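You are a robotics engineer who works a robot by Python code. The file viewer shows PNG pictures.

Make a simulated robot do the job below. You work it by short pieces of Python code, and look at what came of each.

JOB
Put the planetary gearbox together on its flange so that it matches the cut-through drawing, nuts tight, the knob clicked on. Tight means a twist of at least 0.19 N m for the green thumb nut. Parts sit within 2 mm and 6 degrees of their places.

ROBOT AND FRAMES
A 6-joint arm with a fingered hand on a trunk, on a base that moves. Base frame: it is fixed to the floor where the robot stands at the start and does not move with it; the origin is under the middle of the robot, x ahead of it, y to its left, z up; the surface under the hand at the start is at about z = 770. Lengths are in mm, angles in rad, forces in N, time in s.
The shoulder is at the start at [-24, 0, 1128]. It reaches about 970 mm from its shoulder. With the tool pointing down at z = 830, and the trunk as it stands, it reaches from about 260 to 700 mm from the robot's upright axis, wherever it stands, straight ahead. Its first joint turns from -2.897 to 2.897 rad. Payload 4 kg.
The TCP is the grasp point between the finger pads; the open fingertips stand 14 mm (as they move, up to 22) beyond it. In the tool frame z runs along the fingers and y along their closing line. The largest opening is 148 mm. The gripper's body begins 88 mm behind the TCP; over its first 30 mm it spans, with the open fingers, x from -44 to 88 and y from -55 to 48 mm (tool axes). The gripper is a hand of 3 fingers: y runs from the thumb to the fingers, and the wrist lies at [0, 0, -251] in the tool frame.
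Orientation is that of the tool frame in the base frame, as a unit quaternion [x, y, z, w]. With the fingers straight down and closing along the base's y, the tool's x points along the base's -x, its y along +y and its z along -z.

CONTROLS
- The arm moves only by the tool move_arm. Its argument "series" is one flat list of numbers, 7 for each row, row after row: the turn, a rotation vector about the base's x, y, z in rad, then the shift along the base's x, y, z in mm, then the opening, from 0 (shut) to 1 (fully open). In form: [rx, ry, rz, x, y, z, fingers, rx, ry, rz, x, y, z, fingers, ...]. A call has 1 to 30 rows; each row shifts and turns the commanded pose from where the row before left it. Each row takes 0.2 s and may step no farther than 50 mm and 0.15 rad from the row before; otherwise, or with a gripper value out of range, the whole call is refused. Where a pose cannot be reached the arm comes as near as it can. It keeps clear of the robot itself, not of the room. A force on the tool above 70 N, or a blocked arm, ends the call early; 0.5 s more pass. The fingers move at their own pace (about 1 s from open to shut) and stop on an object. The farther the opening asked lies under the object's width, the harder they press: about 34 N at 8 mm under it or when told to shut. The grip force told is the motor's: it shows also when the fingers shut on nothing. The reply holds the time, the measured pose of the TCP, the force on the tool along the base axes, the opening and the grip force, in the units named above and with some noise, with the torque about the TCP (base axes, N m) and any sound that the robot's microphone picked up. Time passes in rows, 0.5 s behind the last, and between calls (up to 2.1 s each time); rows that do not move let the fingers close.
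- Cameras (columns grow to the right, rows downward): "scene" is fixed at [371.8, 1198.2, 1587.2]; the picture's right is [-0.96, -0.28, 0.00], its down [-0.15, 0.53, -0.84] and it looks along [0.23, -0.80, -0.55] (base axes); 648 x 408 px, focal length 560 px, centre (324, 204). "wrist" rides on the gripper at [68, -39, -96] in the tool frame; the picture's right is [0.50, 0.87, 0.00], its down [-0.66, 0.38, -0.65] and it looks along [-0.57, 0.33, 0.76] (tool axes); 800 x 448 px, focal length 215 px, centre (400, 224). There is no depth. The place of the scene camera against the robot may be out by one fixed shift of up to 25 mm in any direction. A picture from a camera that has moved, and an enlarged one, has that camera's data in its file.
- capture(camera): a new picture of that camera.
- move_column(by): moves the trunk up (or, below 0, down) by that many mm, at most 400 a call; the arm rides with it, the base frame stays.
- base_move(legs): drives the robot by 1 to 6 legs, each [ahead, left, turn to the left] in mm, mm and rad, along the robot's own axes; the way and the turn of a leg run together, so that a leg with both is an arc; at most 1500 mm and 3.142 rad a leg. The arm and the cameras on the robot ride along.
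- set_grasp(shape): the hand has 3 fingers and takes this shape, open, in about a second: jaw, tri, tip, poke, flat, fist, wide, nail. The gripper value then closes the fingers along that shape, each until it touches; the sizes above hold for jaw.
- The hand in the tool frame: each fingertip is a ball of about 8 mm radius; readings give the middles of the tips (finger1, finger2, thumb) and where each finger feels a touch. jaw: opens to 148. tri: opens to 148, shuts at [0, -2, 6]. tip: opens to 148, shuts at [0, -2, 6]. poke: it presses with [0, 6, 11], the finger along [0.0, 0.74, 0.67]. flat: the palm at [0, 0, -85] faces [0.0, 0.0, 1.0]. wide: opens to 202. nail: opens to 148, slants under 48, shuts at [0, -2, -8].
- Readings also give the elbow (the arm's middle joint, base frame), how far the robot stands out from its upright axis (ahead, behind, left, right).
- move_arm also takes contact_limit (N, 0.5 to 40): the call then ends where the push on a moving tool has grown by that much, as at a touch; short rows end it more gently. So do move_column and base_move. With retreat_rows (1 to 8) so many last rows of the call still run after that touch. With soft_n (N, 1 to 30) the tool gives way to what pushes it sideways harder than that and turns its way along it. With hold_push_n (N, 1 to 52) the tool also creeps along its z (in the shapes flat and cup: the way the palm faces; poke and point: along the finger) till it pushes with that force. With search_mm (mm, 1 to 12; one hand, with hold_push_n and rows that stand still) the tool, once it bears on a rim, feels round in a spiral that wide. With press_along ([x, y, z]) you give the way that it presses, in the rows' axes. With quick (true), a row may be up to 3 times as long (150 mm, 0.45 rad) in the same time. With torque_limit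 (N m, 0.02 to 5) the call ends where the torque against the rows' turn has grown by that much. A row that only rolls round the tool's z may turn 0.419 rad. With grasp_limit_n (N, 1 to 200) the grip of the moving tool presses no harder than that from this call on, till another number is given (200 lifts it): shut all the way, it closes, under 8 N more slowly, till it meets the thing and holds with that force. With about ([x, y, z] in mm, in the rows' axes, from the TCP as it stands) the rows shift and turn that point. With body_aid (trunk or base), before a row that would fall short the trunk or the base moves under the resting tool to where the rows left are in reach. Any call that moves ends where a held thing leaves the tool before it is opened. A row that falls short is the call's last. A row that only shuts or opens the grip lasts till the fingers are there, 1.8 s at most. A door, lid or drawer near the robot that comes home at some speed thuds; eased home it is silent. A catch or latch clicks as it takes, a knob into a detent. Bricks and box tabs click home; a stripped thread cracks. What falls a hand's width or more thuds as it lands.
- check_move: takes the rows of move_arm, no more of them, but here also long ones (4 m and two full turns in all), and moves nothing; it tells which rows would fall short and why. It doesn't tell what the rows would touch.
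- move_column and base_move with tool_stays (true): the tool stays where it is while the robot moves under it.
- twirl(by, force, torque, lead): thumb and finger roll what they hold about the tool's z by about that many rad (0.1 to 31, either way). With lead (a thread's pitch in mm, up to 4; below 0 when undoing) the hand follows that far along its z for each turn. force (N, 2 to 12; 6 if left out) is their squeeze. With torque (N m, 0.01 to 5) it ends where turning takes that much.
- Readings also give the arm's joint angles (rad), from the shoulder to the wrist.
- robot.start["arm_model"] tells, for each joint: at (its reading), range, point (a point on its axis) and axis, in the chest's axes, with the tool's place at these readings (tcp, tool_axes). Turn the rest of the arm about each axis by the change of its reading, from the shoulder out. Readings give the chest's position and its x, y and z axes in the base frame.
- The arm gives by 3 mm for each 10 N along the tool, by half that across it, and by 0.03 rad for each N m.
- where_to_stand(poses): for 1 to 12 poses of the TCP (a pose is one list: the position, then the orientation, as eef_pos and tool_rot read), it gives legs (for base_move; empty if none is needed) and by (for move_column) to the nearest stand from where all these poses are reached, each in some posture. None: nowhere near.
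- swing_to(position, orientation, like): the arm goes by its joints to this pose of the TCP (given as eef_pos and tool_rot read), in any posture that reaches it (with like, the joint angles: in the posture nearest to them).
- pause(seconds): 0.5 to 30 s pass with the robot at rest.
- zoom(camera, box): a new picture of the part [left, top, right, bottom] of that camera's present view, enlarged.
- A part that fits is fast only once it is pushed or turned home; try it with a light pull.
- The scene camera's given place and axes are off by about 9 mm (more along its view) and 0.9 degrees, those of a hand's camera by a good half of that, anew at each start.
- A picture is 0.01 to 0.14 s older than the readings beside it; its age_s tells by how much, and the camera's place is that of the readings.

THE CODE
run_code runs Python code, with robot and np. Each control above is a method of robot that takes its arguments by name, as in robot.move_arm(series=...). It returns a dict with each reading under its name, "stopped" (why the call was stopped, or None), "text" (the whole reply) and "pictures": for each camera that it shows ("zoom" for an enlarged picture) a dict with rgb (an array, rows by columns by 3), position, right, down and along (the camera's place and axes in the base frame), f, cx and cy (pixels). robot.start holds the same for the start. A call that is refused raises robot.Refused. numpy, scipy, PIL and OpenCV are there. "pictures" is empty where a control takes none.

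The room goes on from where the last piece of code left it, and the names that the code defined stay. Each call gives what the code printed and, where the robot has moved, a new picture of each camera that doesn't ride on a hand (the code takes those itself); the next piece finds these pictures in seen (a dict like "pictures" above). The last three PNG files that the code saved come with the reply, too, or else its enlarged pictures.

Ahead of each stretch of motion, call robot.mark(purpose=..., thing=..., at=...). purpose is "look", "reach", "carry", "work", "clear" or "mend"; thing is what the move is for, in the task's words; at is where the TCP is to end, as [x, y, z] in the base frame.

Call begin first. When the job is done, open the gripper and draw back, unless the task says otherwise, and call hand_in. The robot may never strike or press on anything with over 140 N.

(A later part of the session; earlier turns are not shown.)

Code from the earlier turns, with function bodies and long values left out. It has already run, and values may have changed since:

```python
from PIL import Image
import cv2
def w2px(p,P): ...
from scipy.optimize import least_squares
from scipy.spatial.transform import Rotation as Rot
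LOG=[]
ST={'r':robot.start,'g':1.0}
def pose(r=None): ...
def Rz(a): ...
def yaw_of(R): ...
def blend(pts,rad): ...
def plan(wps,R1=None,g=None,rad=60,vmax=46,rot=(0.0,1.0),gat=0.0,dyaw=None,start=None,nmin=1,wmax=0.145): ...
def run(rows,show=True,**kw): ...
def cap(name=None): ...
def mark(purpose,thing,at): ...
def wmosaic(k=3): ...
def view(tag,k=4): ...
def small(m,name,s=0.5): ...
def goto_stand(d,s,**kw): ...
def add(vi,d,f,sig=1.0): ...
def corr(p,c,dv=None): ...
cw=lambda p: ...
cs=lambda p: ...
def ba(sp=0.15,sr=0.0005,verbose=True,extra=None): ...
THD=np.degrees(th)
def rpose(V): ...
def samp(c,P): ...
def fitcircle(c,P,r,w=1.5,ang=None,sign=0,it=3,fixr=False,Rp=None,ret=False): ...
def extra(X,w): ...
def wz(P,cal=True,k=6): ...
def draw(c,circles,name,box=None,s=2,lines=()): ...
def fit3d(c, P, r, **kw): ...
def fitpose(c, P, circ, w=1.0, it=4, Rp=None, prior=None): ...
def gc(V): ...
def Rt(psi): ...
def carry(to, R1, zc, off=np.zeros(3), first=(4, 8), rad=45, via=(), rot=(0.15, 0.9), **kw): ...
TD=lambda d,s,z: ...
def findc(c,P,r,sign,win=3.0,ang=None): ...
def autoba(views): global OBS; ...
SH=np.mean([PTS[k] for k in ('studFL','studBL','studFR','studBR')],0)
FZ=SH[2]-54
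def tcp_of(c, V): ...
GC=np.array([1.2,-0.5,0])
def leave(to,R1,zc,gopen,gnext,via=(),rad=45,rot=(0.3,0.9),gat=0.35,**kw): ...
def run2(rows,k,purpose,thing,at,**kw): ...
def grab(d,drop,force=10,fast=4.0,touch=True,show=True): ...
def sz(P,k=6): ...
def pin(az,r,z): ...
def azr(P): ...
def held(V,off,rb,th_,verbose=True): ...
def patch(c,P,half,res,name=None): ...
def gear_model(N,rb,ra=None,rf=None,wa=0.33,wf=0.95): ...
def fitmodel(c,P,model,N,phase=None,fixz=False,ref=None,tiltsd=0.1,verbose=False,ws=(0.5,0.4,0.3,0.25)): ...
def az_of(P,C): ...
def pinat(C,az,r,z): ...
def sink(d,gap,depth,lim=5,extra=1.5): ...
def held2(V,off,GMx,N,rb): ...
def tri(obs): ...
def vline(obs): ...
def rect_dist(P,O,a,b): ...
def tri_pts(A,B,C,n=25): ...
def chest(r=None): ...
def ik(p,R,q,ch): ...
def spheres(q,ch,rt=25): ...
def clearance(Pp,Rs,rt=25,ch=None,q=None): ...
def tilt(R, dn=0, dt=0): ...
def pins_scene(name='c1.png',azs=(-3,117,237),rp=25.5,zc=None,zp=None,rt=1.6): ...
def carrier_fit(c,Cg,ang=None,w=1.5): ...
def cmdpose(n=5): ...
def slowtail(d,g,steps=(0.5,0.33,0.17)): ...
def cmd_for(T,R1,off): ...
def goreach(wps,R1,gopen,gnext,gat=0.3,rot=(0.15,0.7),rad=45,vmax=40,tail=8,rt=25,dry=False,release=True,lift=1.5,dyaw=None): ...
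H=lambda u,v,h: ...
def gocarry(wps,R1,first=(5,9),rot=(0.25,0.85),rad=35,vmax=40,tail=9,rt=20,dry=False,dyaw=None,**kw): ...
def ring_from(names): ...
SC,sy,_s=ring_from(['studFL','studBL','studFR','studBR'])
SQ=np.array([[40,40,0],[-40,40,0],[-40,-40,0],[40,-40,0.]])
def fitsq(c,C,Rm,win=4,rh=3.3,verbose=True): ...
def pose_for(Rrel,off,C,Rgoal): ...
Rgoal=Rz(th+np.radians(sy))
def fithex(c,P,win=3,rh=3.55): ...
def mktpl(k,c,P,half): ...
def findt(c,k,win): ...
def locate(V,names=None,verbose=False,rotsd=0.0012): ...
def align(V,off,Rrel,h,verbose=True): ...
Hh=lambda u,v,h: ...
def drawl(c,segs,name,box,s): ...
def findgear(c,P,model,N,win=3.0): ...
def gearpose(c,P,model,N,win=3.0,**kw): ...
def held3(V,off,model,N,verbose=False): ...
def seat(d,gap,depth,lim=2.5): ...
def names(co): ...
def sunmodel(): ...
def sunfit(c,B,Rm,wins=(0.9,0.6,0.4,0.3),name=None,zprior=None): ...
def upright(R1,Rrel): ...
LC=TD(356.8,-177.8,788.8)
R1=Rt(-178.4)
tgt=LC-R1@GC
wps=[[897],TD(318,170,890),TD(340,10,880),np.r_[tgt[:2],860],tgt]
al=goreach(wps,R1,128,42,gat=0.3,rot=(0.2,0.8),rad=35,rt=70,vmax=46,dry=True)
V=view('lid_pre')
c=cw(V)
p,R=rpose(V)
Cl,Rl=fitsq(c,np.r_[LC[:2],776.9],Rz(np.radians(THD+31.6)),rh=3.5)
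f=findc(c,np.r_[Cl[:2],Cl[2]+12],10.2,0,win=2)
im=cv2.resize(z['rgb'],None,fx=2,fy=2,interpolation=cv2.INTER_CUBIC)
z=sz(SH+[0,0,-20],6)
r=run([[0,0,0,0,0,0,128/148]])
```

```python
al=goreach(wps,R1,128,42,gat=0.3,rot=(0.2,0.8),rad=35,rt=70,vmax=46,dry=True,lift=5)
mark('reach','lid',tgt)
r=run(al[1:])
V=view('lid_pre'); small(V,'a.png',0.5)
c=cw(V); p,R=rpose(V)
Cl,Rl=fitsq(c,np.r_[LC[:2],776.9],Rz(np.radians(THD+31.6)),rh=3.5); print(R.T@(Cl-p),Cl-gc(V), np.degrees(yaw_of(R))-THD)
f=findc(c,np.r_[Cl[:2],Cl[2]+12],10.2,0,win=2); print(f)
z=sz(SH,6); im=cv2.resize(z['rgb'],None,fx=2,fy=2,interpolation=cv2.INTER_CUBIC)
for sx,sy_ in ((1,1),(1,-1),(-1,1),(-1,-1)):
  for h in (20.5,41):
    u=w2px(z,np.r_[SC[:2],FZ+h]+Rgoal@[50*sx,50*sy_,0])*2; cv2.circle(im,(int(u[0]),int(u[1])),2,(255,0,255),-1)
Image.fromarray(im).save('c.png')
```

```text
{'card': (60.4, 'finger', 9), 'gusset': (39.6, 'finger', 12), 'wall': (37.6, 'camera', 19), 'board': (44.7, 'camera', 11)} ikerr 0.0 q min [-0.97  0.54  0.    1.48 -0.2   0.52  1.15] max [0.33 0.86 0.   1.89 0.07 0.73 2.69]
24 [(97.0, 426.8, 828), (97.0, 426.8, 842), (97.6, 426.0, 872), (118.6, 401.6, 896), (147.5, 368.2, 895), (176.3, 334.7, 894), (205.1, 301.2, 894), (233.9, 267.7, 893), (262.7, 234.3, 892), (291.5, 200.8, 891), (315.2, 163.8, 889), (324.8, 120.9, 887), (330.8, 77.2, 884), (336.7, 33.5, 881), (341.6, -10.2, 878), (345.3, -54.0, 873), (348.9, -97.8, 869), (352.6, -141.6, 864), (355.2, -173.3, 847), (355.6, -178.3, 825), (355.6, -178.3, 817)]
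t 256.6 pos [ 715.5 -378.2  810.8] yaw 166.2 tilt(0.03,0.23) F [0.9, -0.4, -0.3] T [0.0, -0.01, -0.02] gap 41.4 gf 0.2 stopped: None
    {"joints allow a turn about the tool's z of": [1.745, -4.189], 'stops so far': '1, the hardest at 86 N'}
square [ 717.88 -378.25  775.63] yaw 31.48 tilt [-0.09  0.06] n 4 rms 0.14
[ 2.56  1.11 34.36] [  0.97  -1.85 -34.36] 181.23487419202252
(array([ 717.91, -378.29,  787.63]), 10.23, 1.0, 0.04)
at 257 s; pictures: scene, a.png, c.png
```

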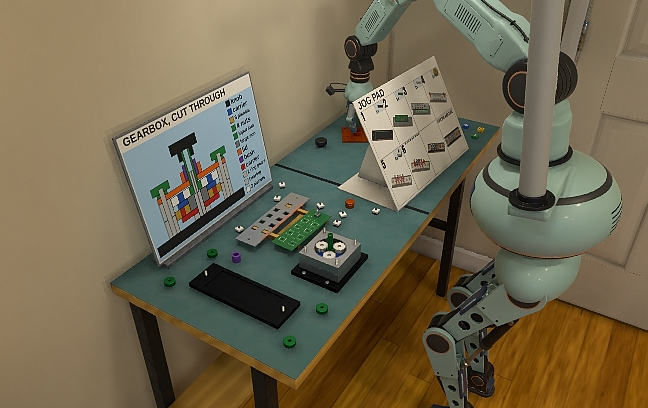

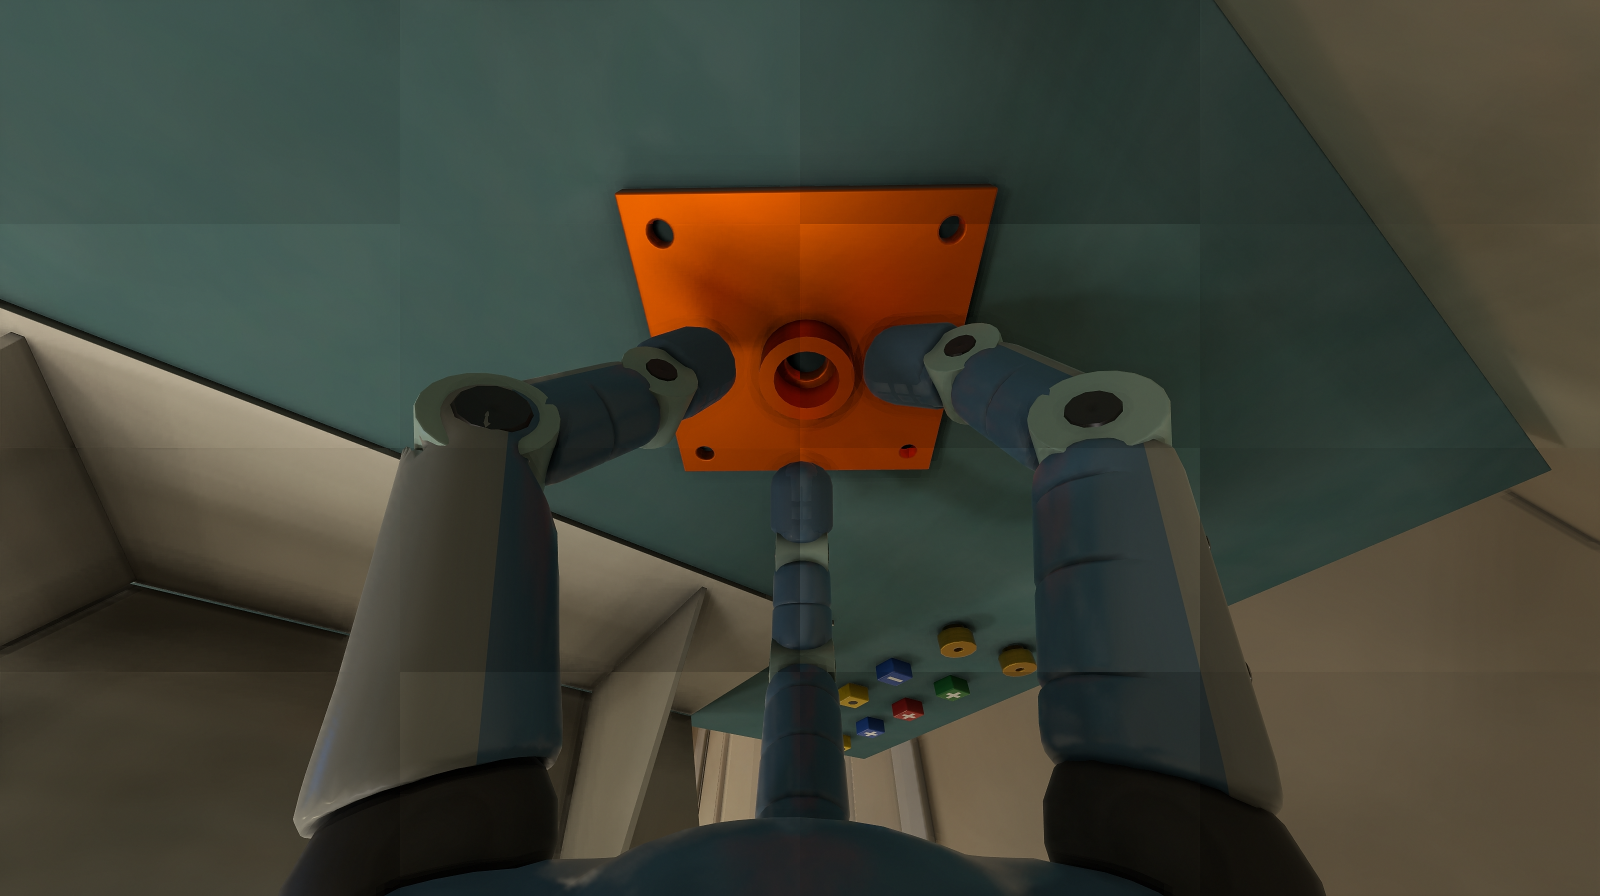

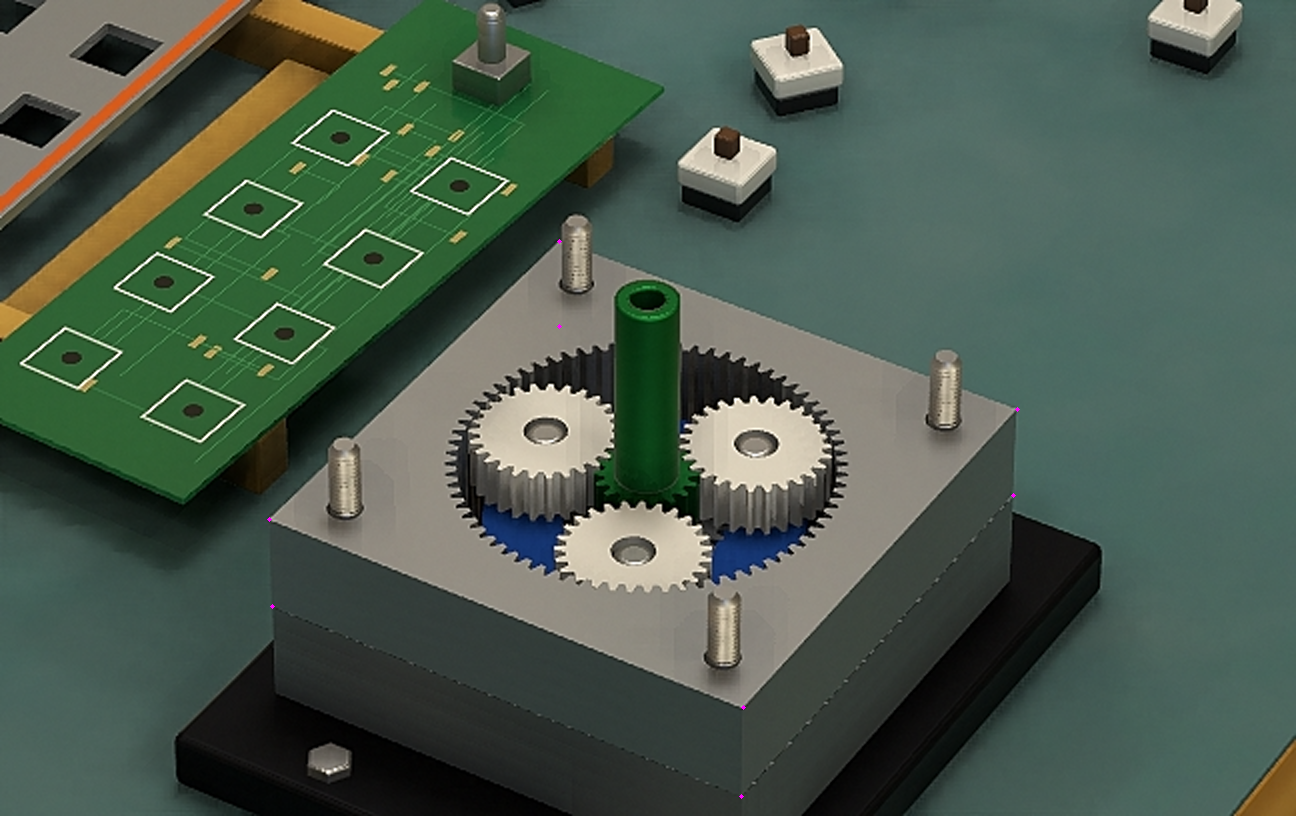

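```python
d=Cl-gc(V)
mark('reach','lid',[716.5,-380,790.5])
r=grab(d,-d[2]-14.7,15)
V=view('lid_grip'); small(V,'a.png',0.5)
c=cw(V); p,R=rpose(V)
Cl,Rl=fitsq(c,Cl,Rl,rh=3.5); off=R.T@(Cl-p); Rrel=R.T@Rl; print(off)
```

```text
t 258.6 pos [ 716.8 -379.6  791.5] yaw 166.2 tilt(0.14,0.21) F [-0.5, -0.2, 1.3] T [-0.01, 0.0, -0.01] gap 41.9 gf 0.2 stopped: stopped in row 8: the force on the tool changed by as much as was asked; the commanded pose now lies on the row's line, as far along as the tool got
    {'touch': [None, None, [-0.4, -30.3, 15.5]], "joints allow a turn about the tool's z of": [1.745, -4.189], 'stops so far': '1, the hardest at 86 N', 'stopped in row 8': "the force on the tool changed by as much as was asked; the commanded pose now lies on the row's line, as far along as the tool got"}
t 259.3 pos [ 716.4 -379.9  791.8] yaw 166.2 tilt(0.14,0.21) F [0.2, 0.4, 0.3] T [0.02, 0.07, 0.0] gap 28.3 gf 0.0 stopped: None
    {'mean force': [0.33, 0.11, 0.61], 'touch': [[13.0, 8.1, 5.8], None, [0.0, -18.1, 11.5]], "joints allow a turn about the tool's z of": [1.745, -4.189], 'stops so far': '1, the hardest at 86 N'}
[[13.0, 8.1, 5.8], None, [0.0, -18.1, 11.5]] [[20.0, 12.4, 6.2], [-18.7, 11.2, 6.0], [0.2, -22.6, 5.9]]
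square [ 718.5  -380.09  776.92] yaw 31.60 tilt [ 0.01 -0.05] n 4 rms 0.04
[ 1.19 -0.06 15.46]
at 259 s; pictures: scene, a.png
```

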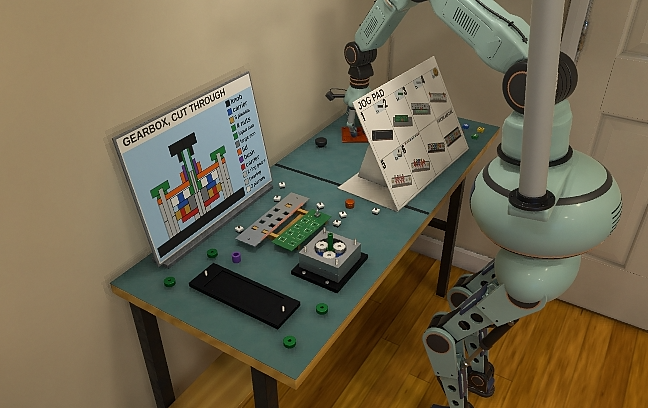

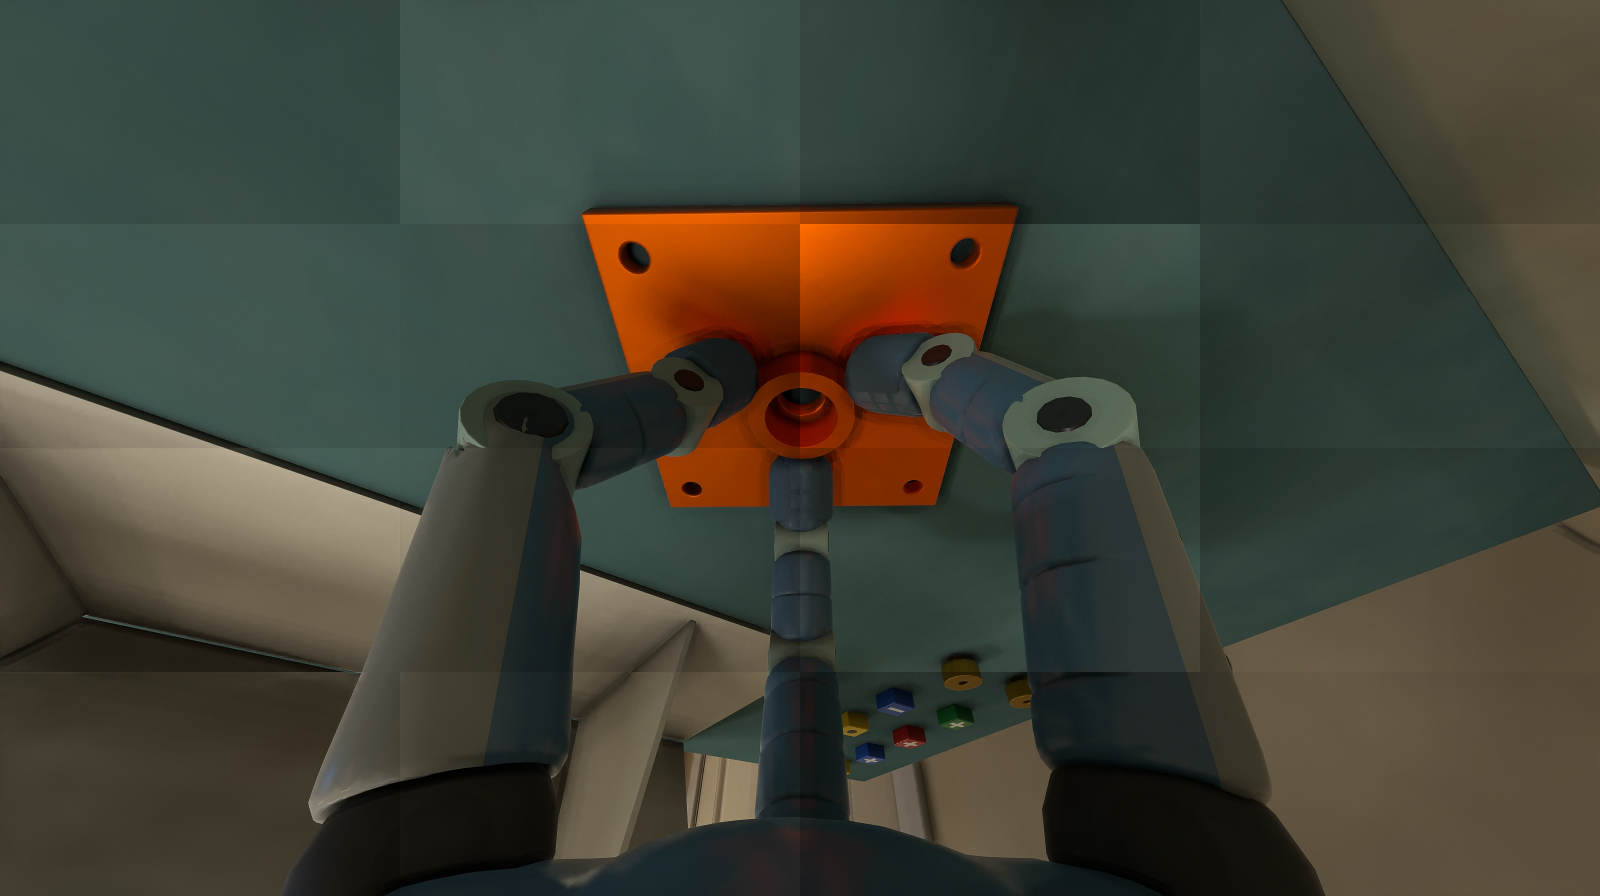

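```python
r=run([[0,0,0,0,0,0,0]]*2); print(r['fingertips'])
if r['grasp_force']>10:
    mark('carry','lid',[SH[0],SH[1],845])
    r=run([[0,0,0,0,0,2,0],[0,0,0,0,0,4,0],[0,0,0,0,0,5,0]]); print(r['fingertips'])
V=view('lid_lift'); small(V,'a.png',0.5)
c=cw(V); p,R=rpose(V)
Cl,Rl=fitsq(c,p+R@off,R@Rrel,rh=3.5); off=R.T@(Cl-p); Rrel=R.T@Rl; print(off)
```

```text
t 259.9 pos [ 716.3 -380.1  791.3] yaw 166.2 tilt(0.14,0.21) F [-1.2, 0.2, 0.1] T [0.03, -0.01, -0.03] gap 27.2 gf 10.1 stopped: None
    {'mean force': [-0.48, 0.17, 0.1], 'touch': [[13.8, 6.9, 5.1], [-11.6, 8.0, 5.1], [1.4, -15.3, 5.1]], "joints allow a turn about the tool's z of": [1.745, -4.189], 'stops so far': '1, the hardest at 86 N'}
[[18.6, 11.1, 4.8], [-18.0, 10.4, 4.8], [0.5, -19.6, 5.5]]
t 261.0 pos [ 716.  -379.8  801.4] yaw 166.2 tilt(0.03,0.23) F [0.5, 0.3, -1.4] T [0.0, 0.01, 0.0] gap 26.9 gf 15.1 stopped: None
    {'touch': [[14.4, 6.8, 3.8], [-12.1, 7.7, 4.6], [-0.1, -15.0, 5.4]], "joints allow a turn about the tool's z of": [1.745, -4.189], 'stops so far': '1, the hardest at 86 N'}
[[18.6, 11.1, 4.8], [-15.8, 10.3, 4.6], [0.5, -19.6, 5.5]]
square [ 718.55 -379.56  787.04] yaw 33.04 tilt [0.78 0.16] n 4 rms 0.11
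[ 1.46 -0.08 14.87]
at 261 s; pictures: scene, a.png
```

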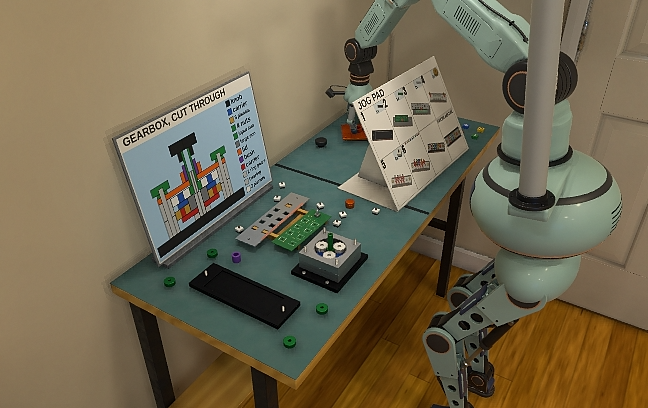

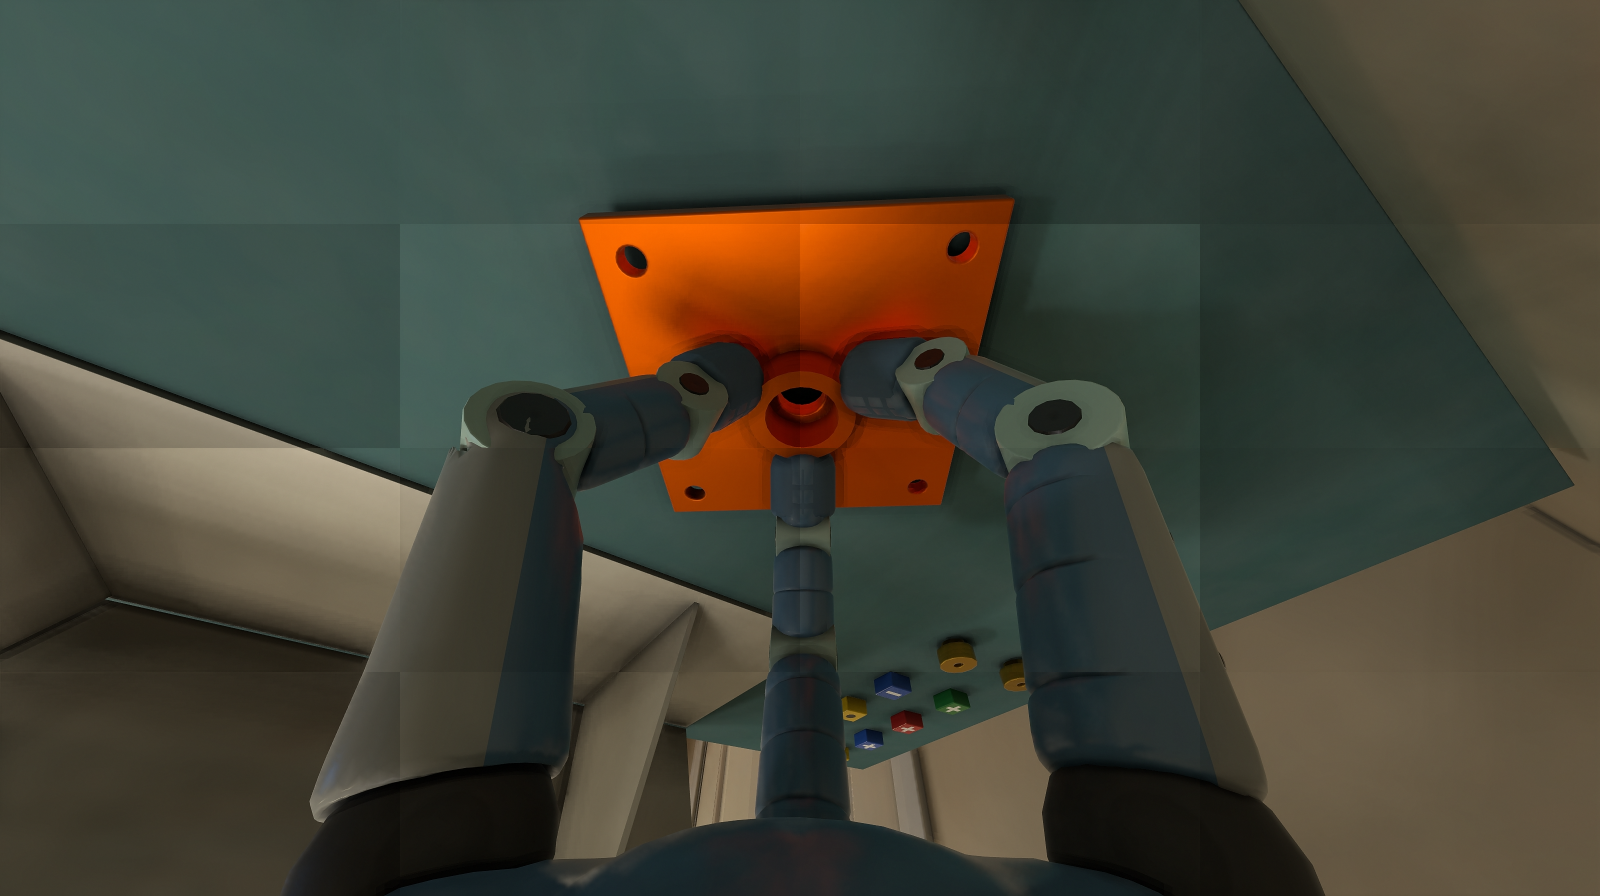

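```python
Rrel=Rrel@Rz(np.radians(-90))
SUNZ=861.3
tgt,R1=pose_for(Rrel,off,[SC[0],SC[1],SUNZ+3+6],Rgoal); tgt=tgt-np.array([0.75,0.5,-0.2]); print(tgt,np.degrees(yaw_of(R1))-THD)
wps=[[865],TD(345,0,885),TD(322,175,895),[tgt[0],tgt[1],903],tgt]
al=gocarry(wps,R1,first=(7,),rot=(0.3,0.85),vmax=42,tail=6,rad=25,rt=25,dry=True)
r=run(al)
V=view('lid_over'); small(V,'a.png',0.5)
def alignlid(V,off,Rrel):
    c,good=locate(V,verbose=True); p,R=tcp_of(c,V); Cr,Rr=fitsq(c,p+R@off,R@Rrel,rh=3.5); off=R.T@(Cr-p); Rrel=R.T@Rr
    bot=Cr-6*Rr[:,2]; rv=Rot.from_matrix(Rgoal@Rr.T).as_rotvec(); print('off',off,'bot',bot,'to studs',SC-bot,'turn',np.degrees(rv)); return c,off,Rrel,bot,rv,bot-p
c,off,Rrel,bot,rv,about=alignlid(V,off,Rrel); print(cmdpose(5),tcp_of(c,V)[0])
```

```text
[624.04 265.61 885.35] -122.05256853251842
{'card': (74.8, 'hand', 12), 'gusset': (65.2, 'finger', 9), 'wall': (36.6, 'camera', 1), 'board': (55.1, 'camera', 10)} ikerr 0.0 q min [-0.96  0.53  0.    1.47 -0.17  0.6   1.15] max [0.34 0.86 0.   1.89 0.07 0.75 1.65]
25 [(356.5, -179.4, 809), (356.5, -179.4, 821), (356.4, -178.5, 849), (354.4, -147.8, 869), (351.9, -108.1, 873), (349.4, -68.4, 877), (346.8, -28.8, 882), (343.4, 10.9, 886), (338.4, 50.5, 888), (333.2, 90.1, 890), (328.0, 129.7, 892), (320.6, 168.8, 895), (297.9, 201.3, 896), (270.8, 230.8, 897), (243.8, 260.2, 898), (216.8, 289.7, 899), (189.7, 319.2, 900), (162.7, 348.6, 901), (135.7, 378.1, 902), (112.7, 403.1, 902), (99.3, 417.7, 898), (97.7, 419.5, 891)]
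t 266.4 pos [623.4 263.8 885.5] yaw -136.8 tilt(0.51,0.57) F [-0.6, -0.4, -1.0] T [0.04, -0.04, 0.01] gap 26.2 gf 15.3 stopped: None
    {'touch': [[11.9, 7.8, 4.6], [-12.3, 9.1, 4.6], [-0.9, -14.1, 5.0]], "joints allow a turn about the tool's z of": [1.222, -4.538], 'stops so far': '1, the hardest at 86 N'}
lid_over 8 of 8 dv [ 0.47 -0.82  1.52  0.45  0.68  0.74] rms 0.28 ['pcb1', 'pcb2', 'pcb3', 'pcb4', 'panelL', 'studFL', 'hexFL', 'hexBL']
square [626.39 264.66 870.31] yaw 4.28 tilt [-0.29  0.03] n 3 rms 0.00
off [ 1.31  0.38 15.37] bot [626.42 264.65 864.31] to studs [ -0.54   2.72 -26.18] turn [ 0.04  0.29 -4.56]
[624.32 265.31 885.74] [625.05 263.87 885.66]
at 266 s; pictures: scene, a.png
```

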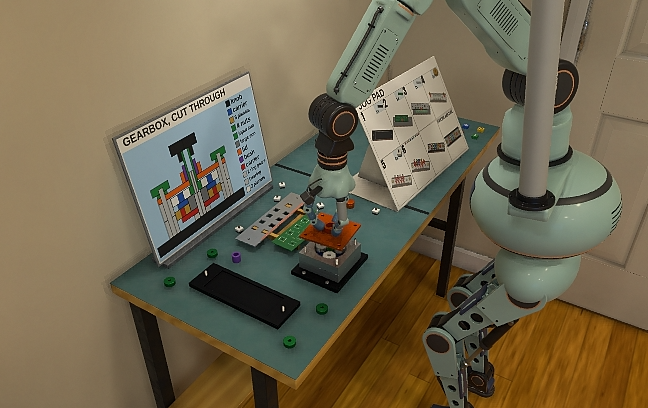

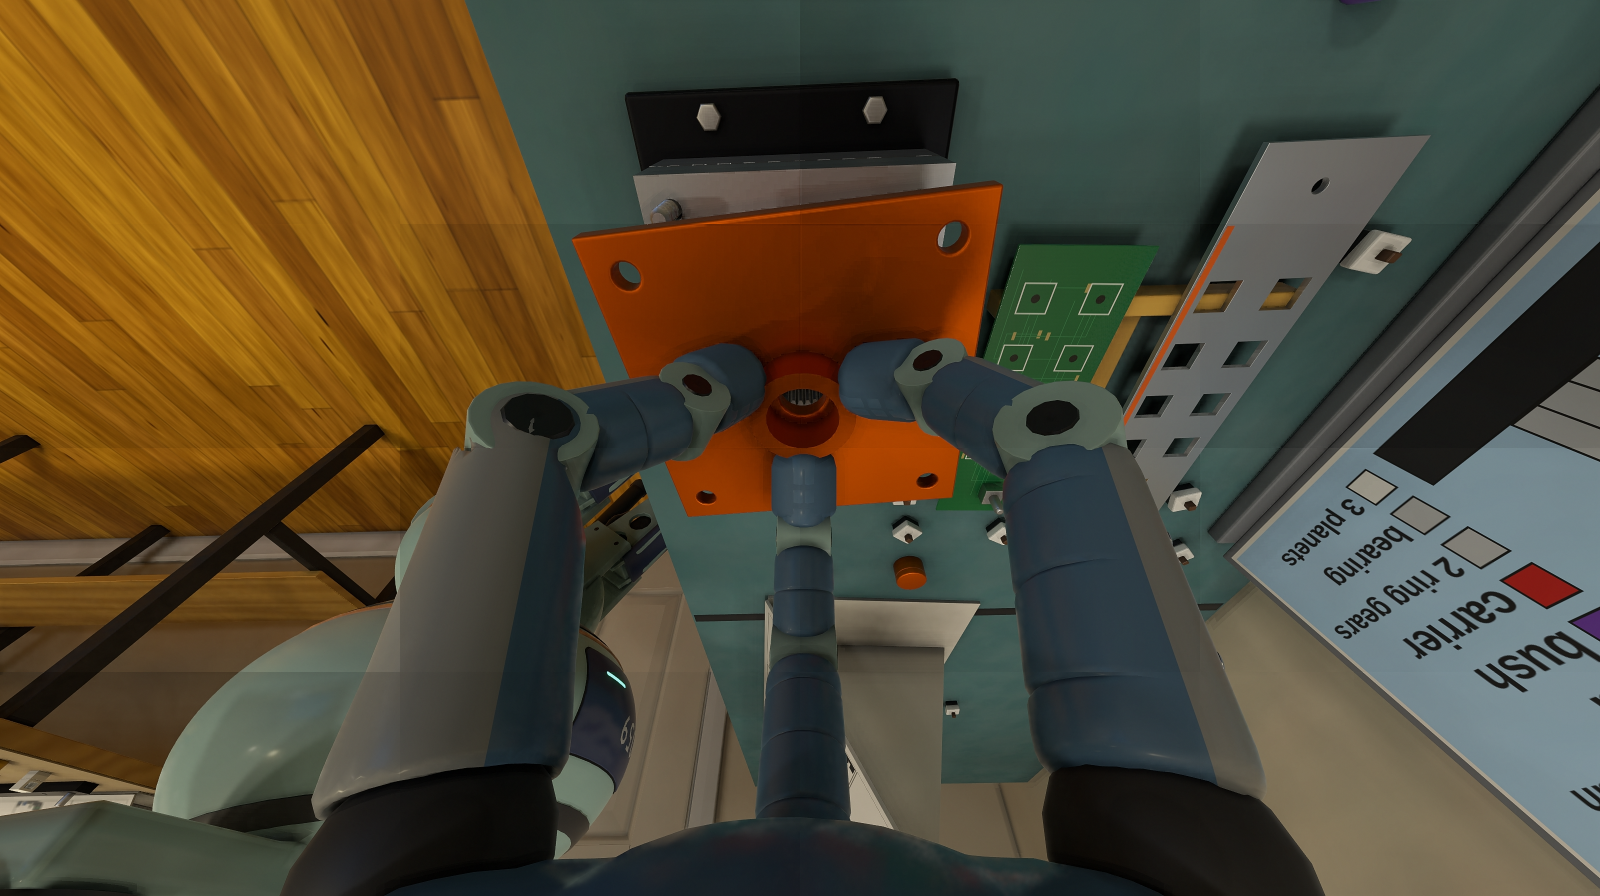

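```python
c,off,Rrel,bot,rv,about=alignlid(V,off,Rrel)
p,R=tcp_of(c,V); Cr=p+R@off
for s_ in SQ: print(findc(c,Cr+R@Rrel@s_,3.5,1,win=1))
print(findc(c,Cr+[0,0,12],10.2,0,win=1.5))
z=sz(SH+[0,0,20],6); im=cv2.resize(z['rgb'],None,fx=2,fy=2,interpolation=cv2.INTER_CUBIC)
for sx,sy_ in ((1,1),(1,-1),(-1,1),(-1,-1)):
    u=w2px(z,Cr+R@Rrel@[50*sx,50*sy_,0])*2; cv2.circle(im,(int(u[0]),int(u[1])),2,(255,0,255),-1)
Image.fromarray(im).save('c.png')
```

```text
lid_over 8 of 8 dv [ 0.47 -0.82  1.52  0.45  0.68  0.74] rms 0.28 ['pcb1', 'pcb2', 'pcb3', 'pcb4', 'panelL', 'studFL', 'hexFL', 'hexBL']
square [626.39 264.66 870.31] yaw 4.27 tilt [-0.28  0.02] n 3 rms 0.00
off [ 1.31  0.38 15.37] bot [626.42 264.66 864.31] to studs [ -0.54   2.71 -26.18] turn [ 0.03  0.28 -4.55]
(array([673.21, 296.39, 870.53]), 3.77, 0.88, 0.019)
(array([594.66, 311.49, 870.14]), 3.77, 1.0, 0.028)
(array([579.56, 232.93, 870.09]), 3.63, 0.78, 0.034)
(array([658.18, 217.41, 870.48]), 3.82, 0.72, 0.04)
(array([626.22, 264.33, 882.31]), 10.25, 0.99, 0.039)
at 266 s; pictures: c.png
```

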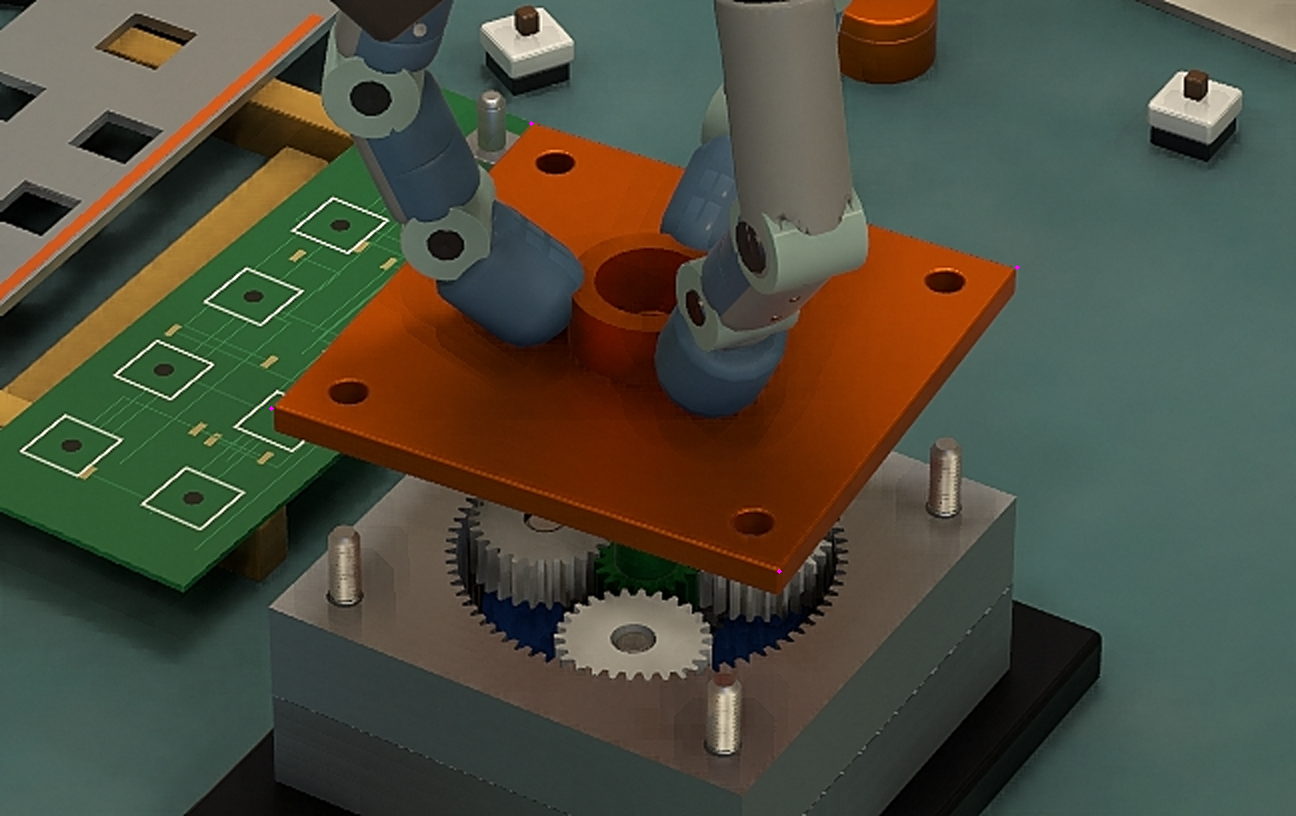

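```python
g=0
rows=[list(rv*0.5)+[-0.3,0.65,-0.7,g],list(rv*0.5)+[-0.25,0.65,-0.7,g]]
r=run(rows,about=[float(x) for x in about])
V=view('lid_over2')
c,off,Rrel,bot,rv,about=alignlid(V,off,Rrel); print(cmdpose(5),tcp_of(c,V)[0])
```

```text
t 267.2 pos [623.8 266.3 883.1] yaw -141.7 tilt(0.21,0.44) F [0.4, -0.2, -0.8] T [-0.02, 0.03, -0.01] gap 26.3 gf 15.4 stopped: None
    {'touch': [[12.6, 7.9, 4.9], [-12.5, 9.2, 4.9], [-0.5, -13.6, 4.6]], "joints allow a turn about the tool's z of": [1.222, -4.712], 'stops so far': '1, the hardest at 86 N'}
lid_over2 7 of 7 dv [ 0.2  -0.25  3.75 -0.51  0.82  0.22] rms 0.18 ['pcb1', 'pcb2', 'pcb3', 'pcb4', 'panelL', 'hexFL', 'hexBL']
only 2
off [ 1.31  0.38 15.37] bot [625.64 266.19 862.81] to studs [  0.24   1.18 -24.68] turn [ 0.15 -0.12  0.27]
[623.89 266.77 884.34] [624.36 265.56 884.18]
at 267 s; pictures: scene, 2100_zoom.png, 2101_zoom.png, 2102_zoom.png
```

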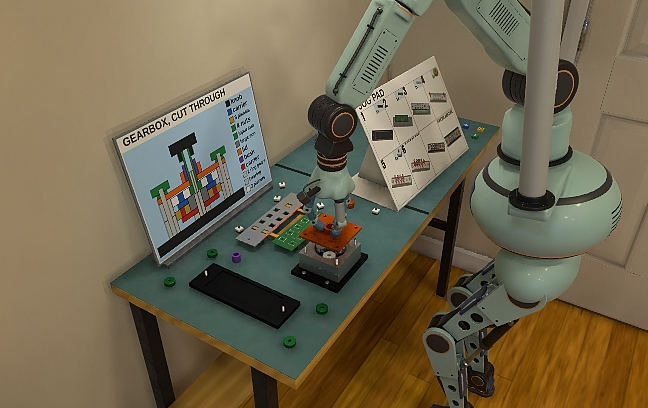

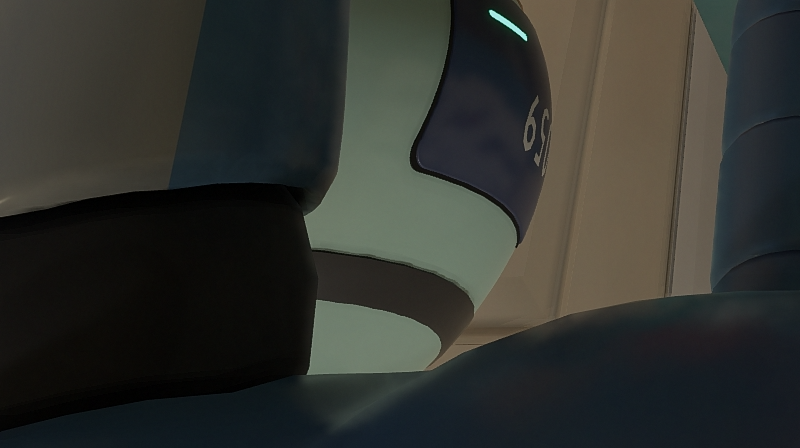

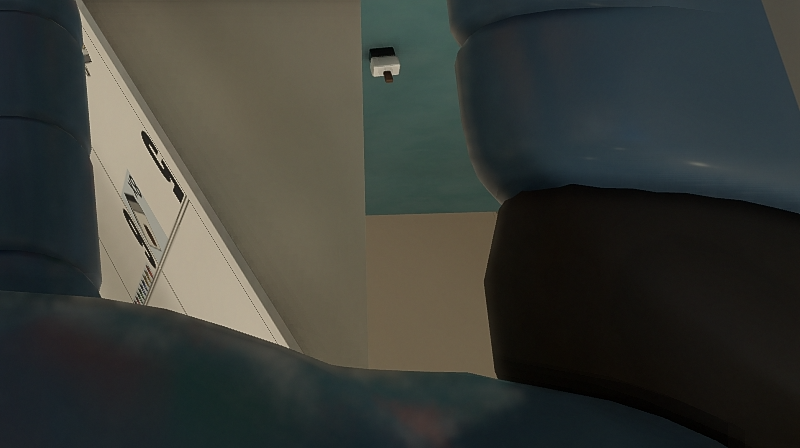

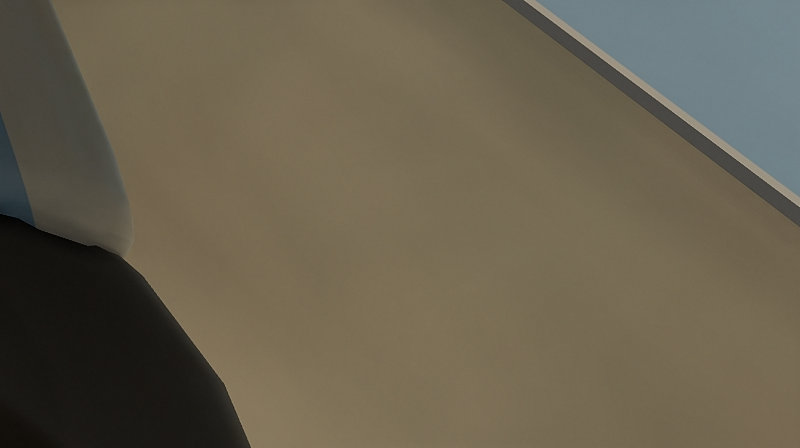

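```python
def fitlid(c,C,Rm,win=3):
    C=np.array(C,float); feats=[(np.array(s_,float),3.78,1) for s_ in SQ]+[(np.array([0,0,12.]),10.25,0)]
    for w in (win,0.8):
        ob=[]
        for s_,r0,sg in feats:
            f=findc(c,C+Rm@s_,r0,sg,win=w)
            if f and f[2]>0.55 and abs(f[1]-r0)<0.35: ob.append((s_,w2px(c,f[0])))
        if len(ob)<3: print('only',len(ob)); return C,Rm
        X=np.array([o[0] for o in ob]); U=np.array([o[1] for o in ob])
        s=least_squares(lambda x:np.r_[(w2px(c,C+x[:3]+X@(Rot.from_rotvec(x[3:]).as_matrix()@Rm).T)-U).ravel(),x[3:5]*3],np.zeros(6),x_scale=[1]*3+[.02]*3,loss='soft_l1',f_scale=0.5)
        C=C+s.x[:3]; Rm=Rot.from_rotvec(s.x[3:]).as_matrix()@Rm
    print('lid',C,'yaw %.2f'%(np.degrees(np.arctan2(Rm[1,0],Rm[0,0]))-THD),'tilt',np.degrees(Rm[:2,2]),'n',len(ob),'rms %.2f'%np.sqrt((s.fun**2).mean())); return C,Rm
def alignlid(V,off,Rrel):
    c,good=locate(V,verbose=True); p,R=tcp_of(c,V); Cr,Rr=fitlid(c,p+R@off,R@Rrel); off=R.T@(Cr-p); Rrel=R.T@Rr
    bot=Cr-6*Rr[:,2]; rv=Rot.from_matrix(Rgoal@Rr.T).as_rotvec(); print('off',off,'bot',bot,'to studs',SC-bot,'turn',np.degrees(rv)); return c,off,Rrel,bot,rv,bot-p
c,off,Rrel,bot,rv,about=alignlid(V,off,Rrel); small(V,'a.png',0.4)
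```

```text
lid_over2 7 of 7 dv [ 0.2  -0.25  3.75 -0.51  0.82  0.22] rms 0.18 ['pcb1', 'pcb2', 'pcb3', 'pcb4', 'panelL', 'hexFL', 'hexBL']
lid [625.59 266.13 869.01] yaw -0.80 tilt [-0.57  0.17] n 5 rms 0.48
off [ 1.22  0.4  15.18] bot [625.65 266.11 863.01] to studs [  0.23   1.26 -24.88] turn [0.16 0.57 0.52]
at 267 s; pictures: a.png
```

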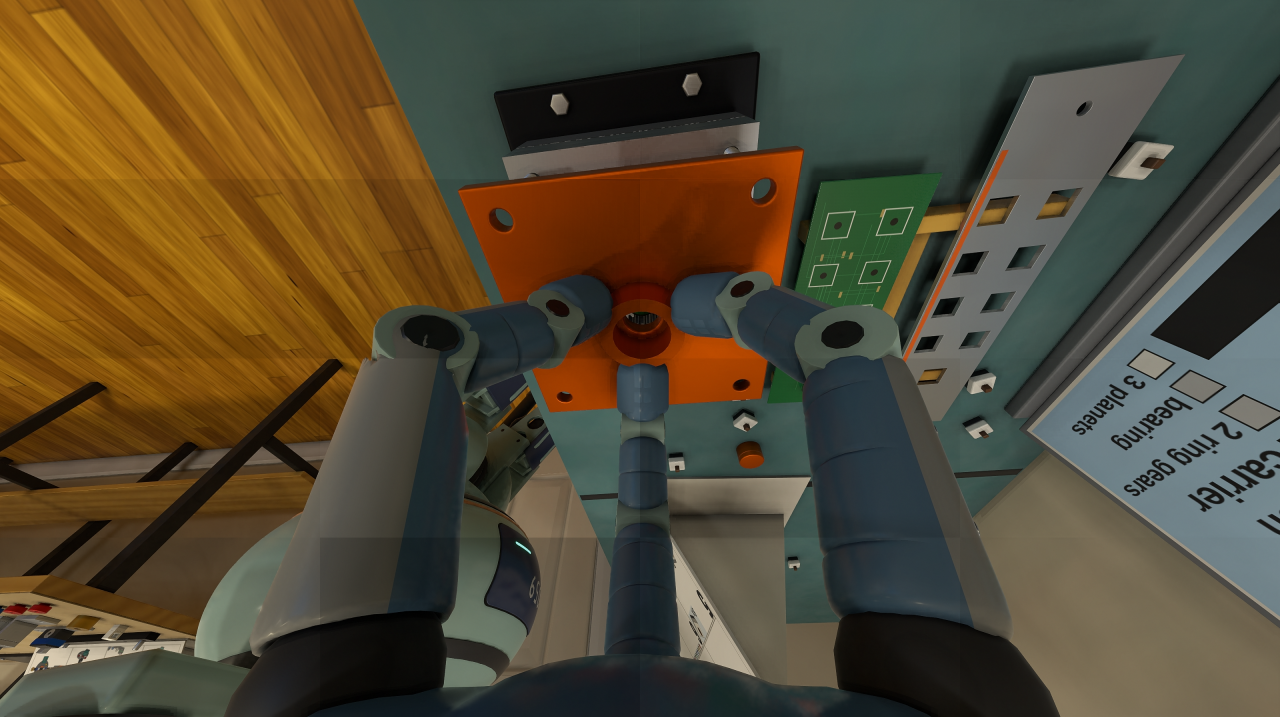

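```python
rv2=np.radians([0.16,0.45,0.45])
rows=[list(rv2)+[0.2,1.15,-0.4,g],[0,0,0,0,0,-1.0,g],[0,0,0,0,0,-1.5,g],[0,0,0,0,0,-2.6,g]]+[[0,0,0,0,0,-4.5,g]]*4+[[0,0,0,0,0,-2,g]]*2+[[0,0,0,0,0,-3.2,g]]*3+[[0,0,0,0,0,-1.8,g]]*3
print(np.array(rows)[:,5].sum())
r=run(rows,about=[float(x) for x in about],contact_limit=3.0)
V=view('lid_down'); small(V,'a.png',0.5)
c,off,Rrel,bot,rv,about=alignlid(V,off,Rrel); print(cmdpose(5),tcp_of(c,V)[0],FZ+41)
```

```text
-42.5
t 271.0 pos [624.8 266.9 843.6] yaw -141.1 tilt(-0.41,0.83) F [-0.2, 0.7, 1.0] T [-0.06, 0.0, -0.04] gap 27.2 gf 14.9 stopped: stopped in row 16: the force on the tool changed by as much as was asked; the commanded pose now lies on the row's line, as far along as the tool got
    {'touch': [[13.1, 8.2, 4.6], [-12.3, 9.1, 6.0], [-0.3, -13.9, 5.1]], "joints allow a turn about the tool's z of": [1.222, -4.712], 'stops so far': '1, the hardest at 86 N', 'stopped in row 16': "the force on the tool changed by as much as was asked; the commanded pose now lies on the row's line, as far along as the tool got"}
lid_down 10 of 10 dv [-0.34  0.   -0.    0.19  0.21 -0.73] rms 0.34 ['pcb1', 'pcb2', 'pcb3', 'panelL', 'studFL', 'studBL', 'studFR', 'studBR', 'hexFL', 'hexBL']
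lid [626.   267.25 829.49] yaw -0.74 tilt [-0.3  -0.59] n 5 rms 0.36
off [ 0.95  0.79 14.75] bot [626.03 267.31 823.49] to studs [-0.16  0.06 14.64] turn [-0.59  0.3   0.45]
[624.35 267.53 844.51] [624.88 267.07 844.25] 823.4868737771423
at 271 s; pictures: scene, a.png
```

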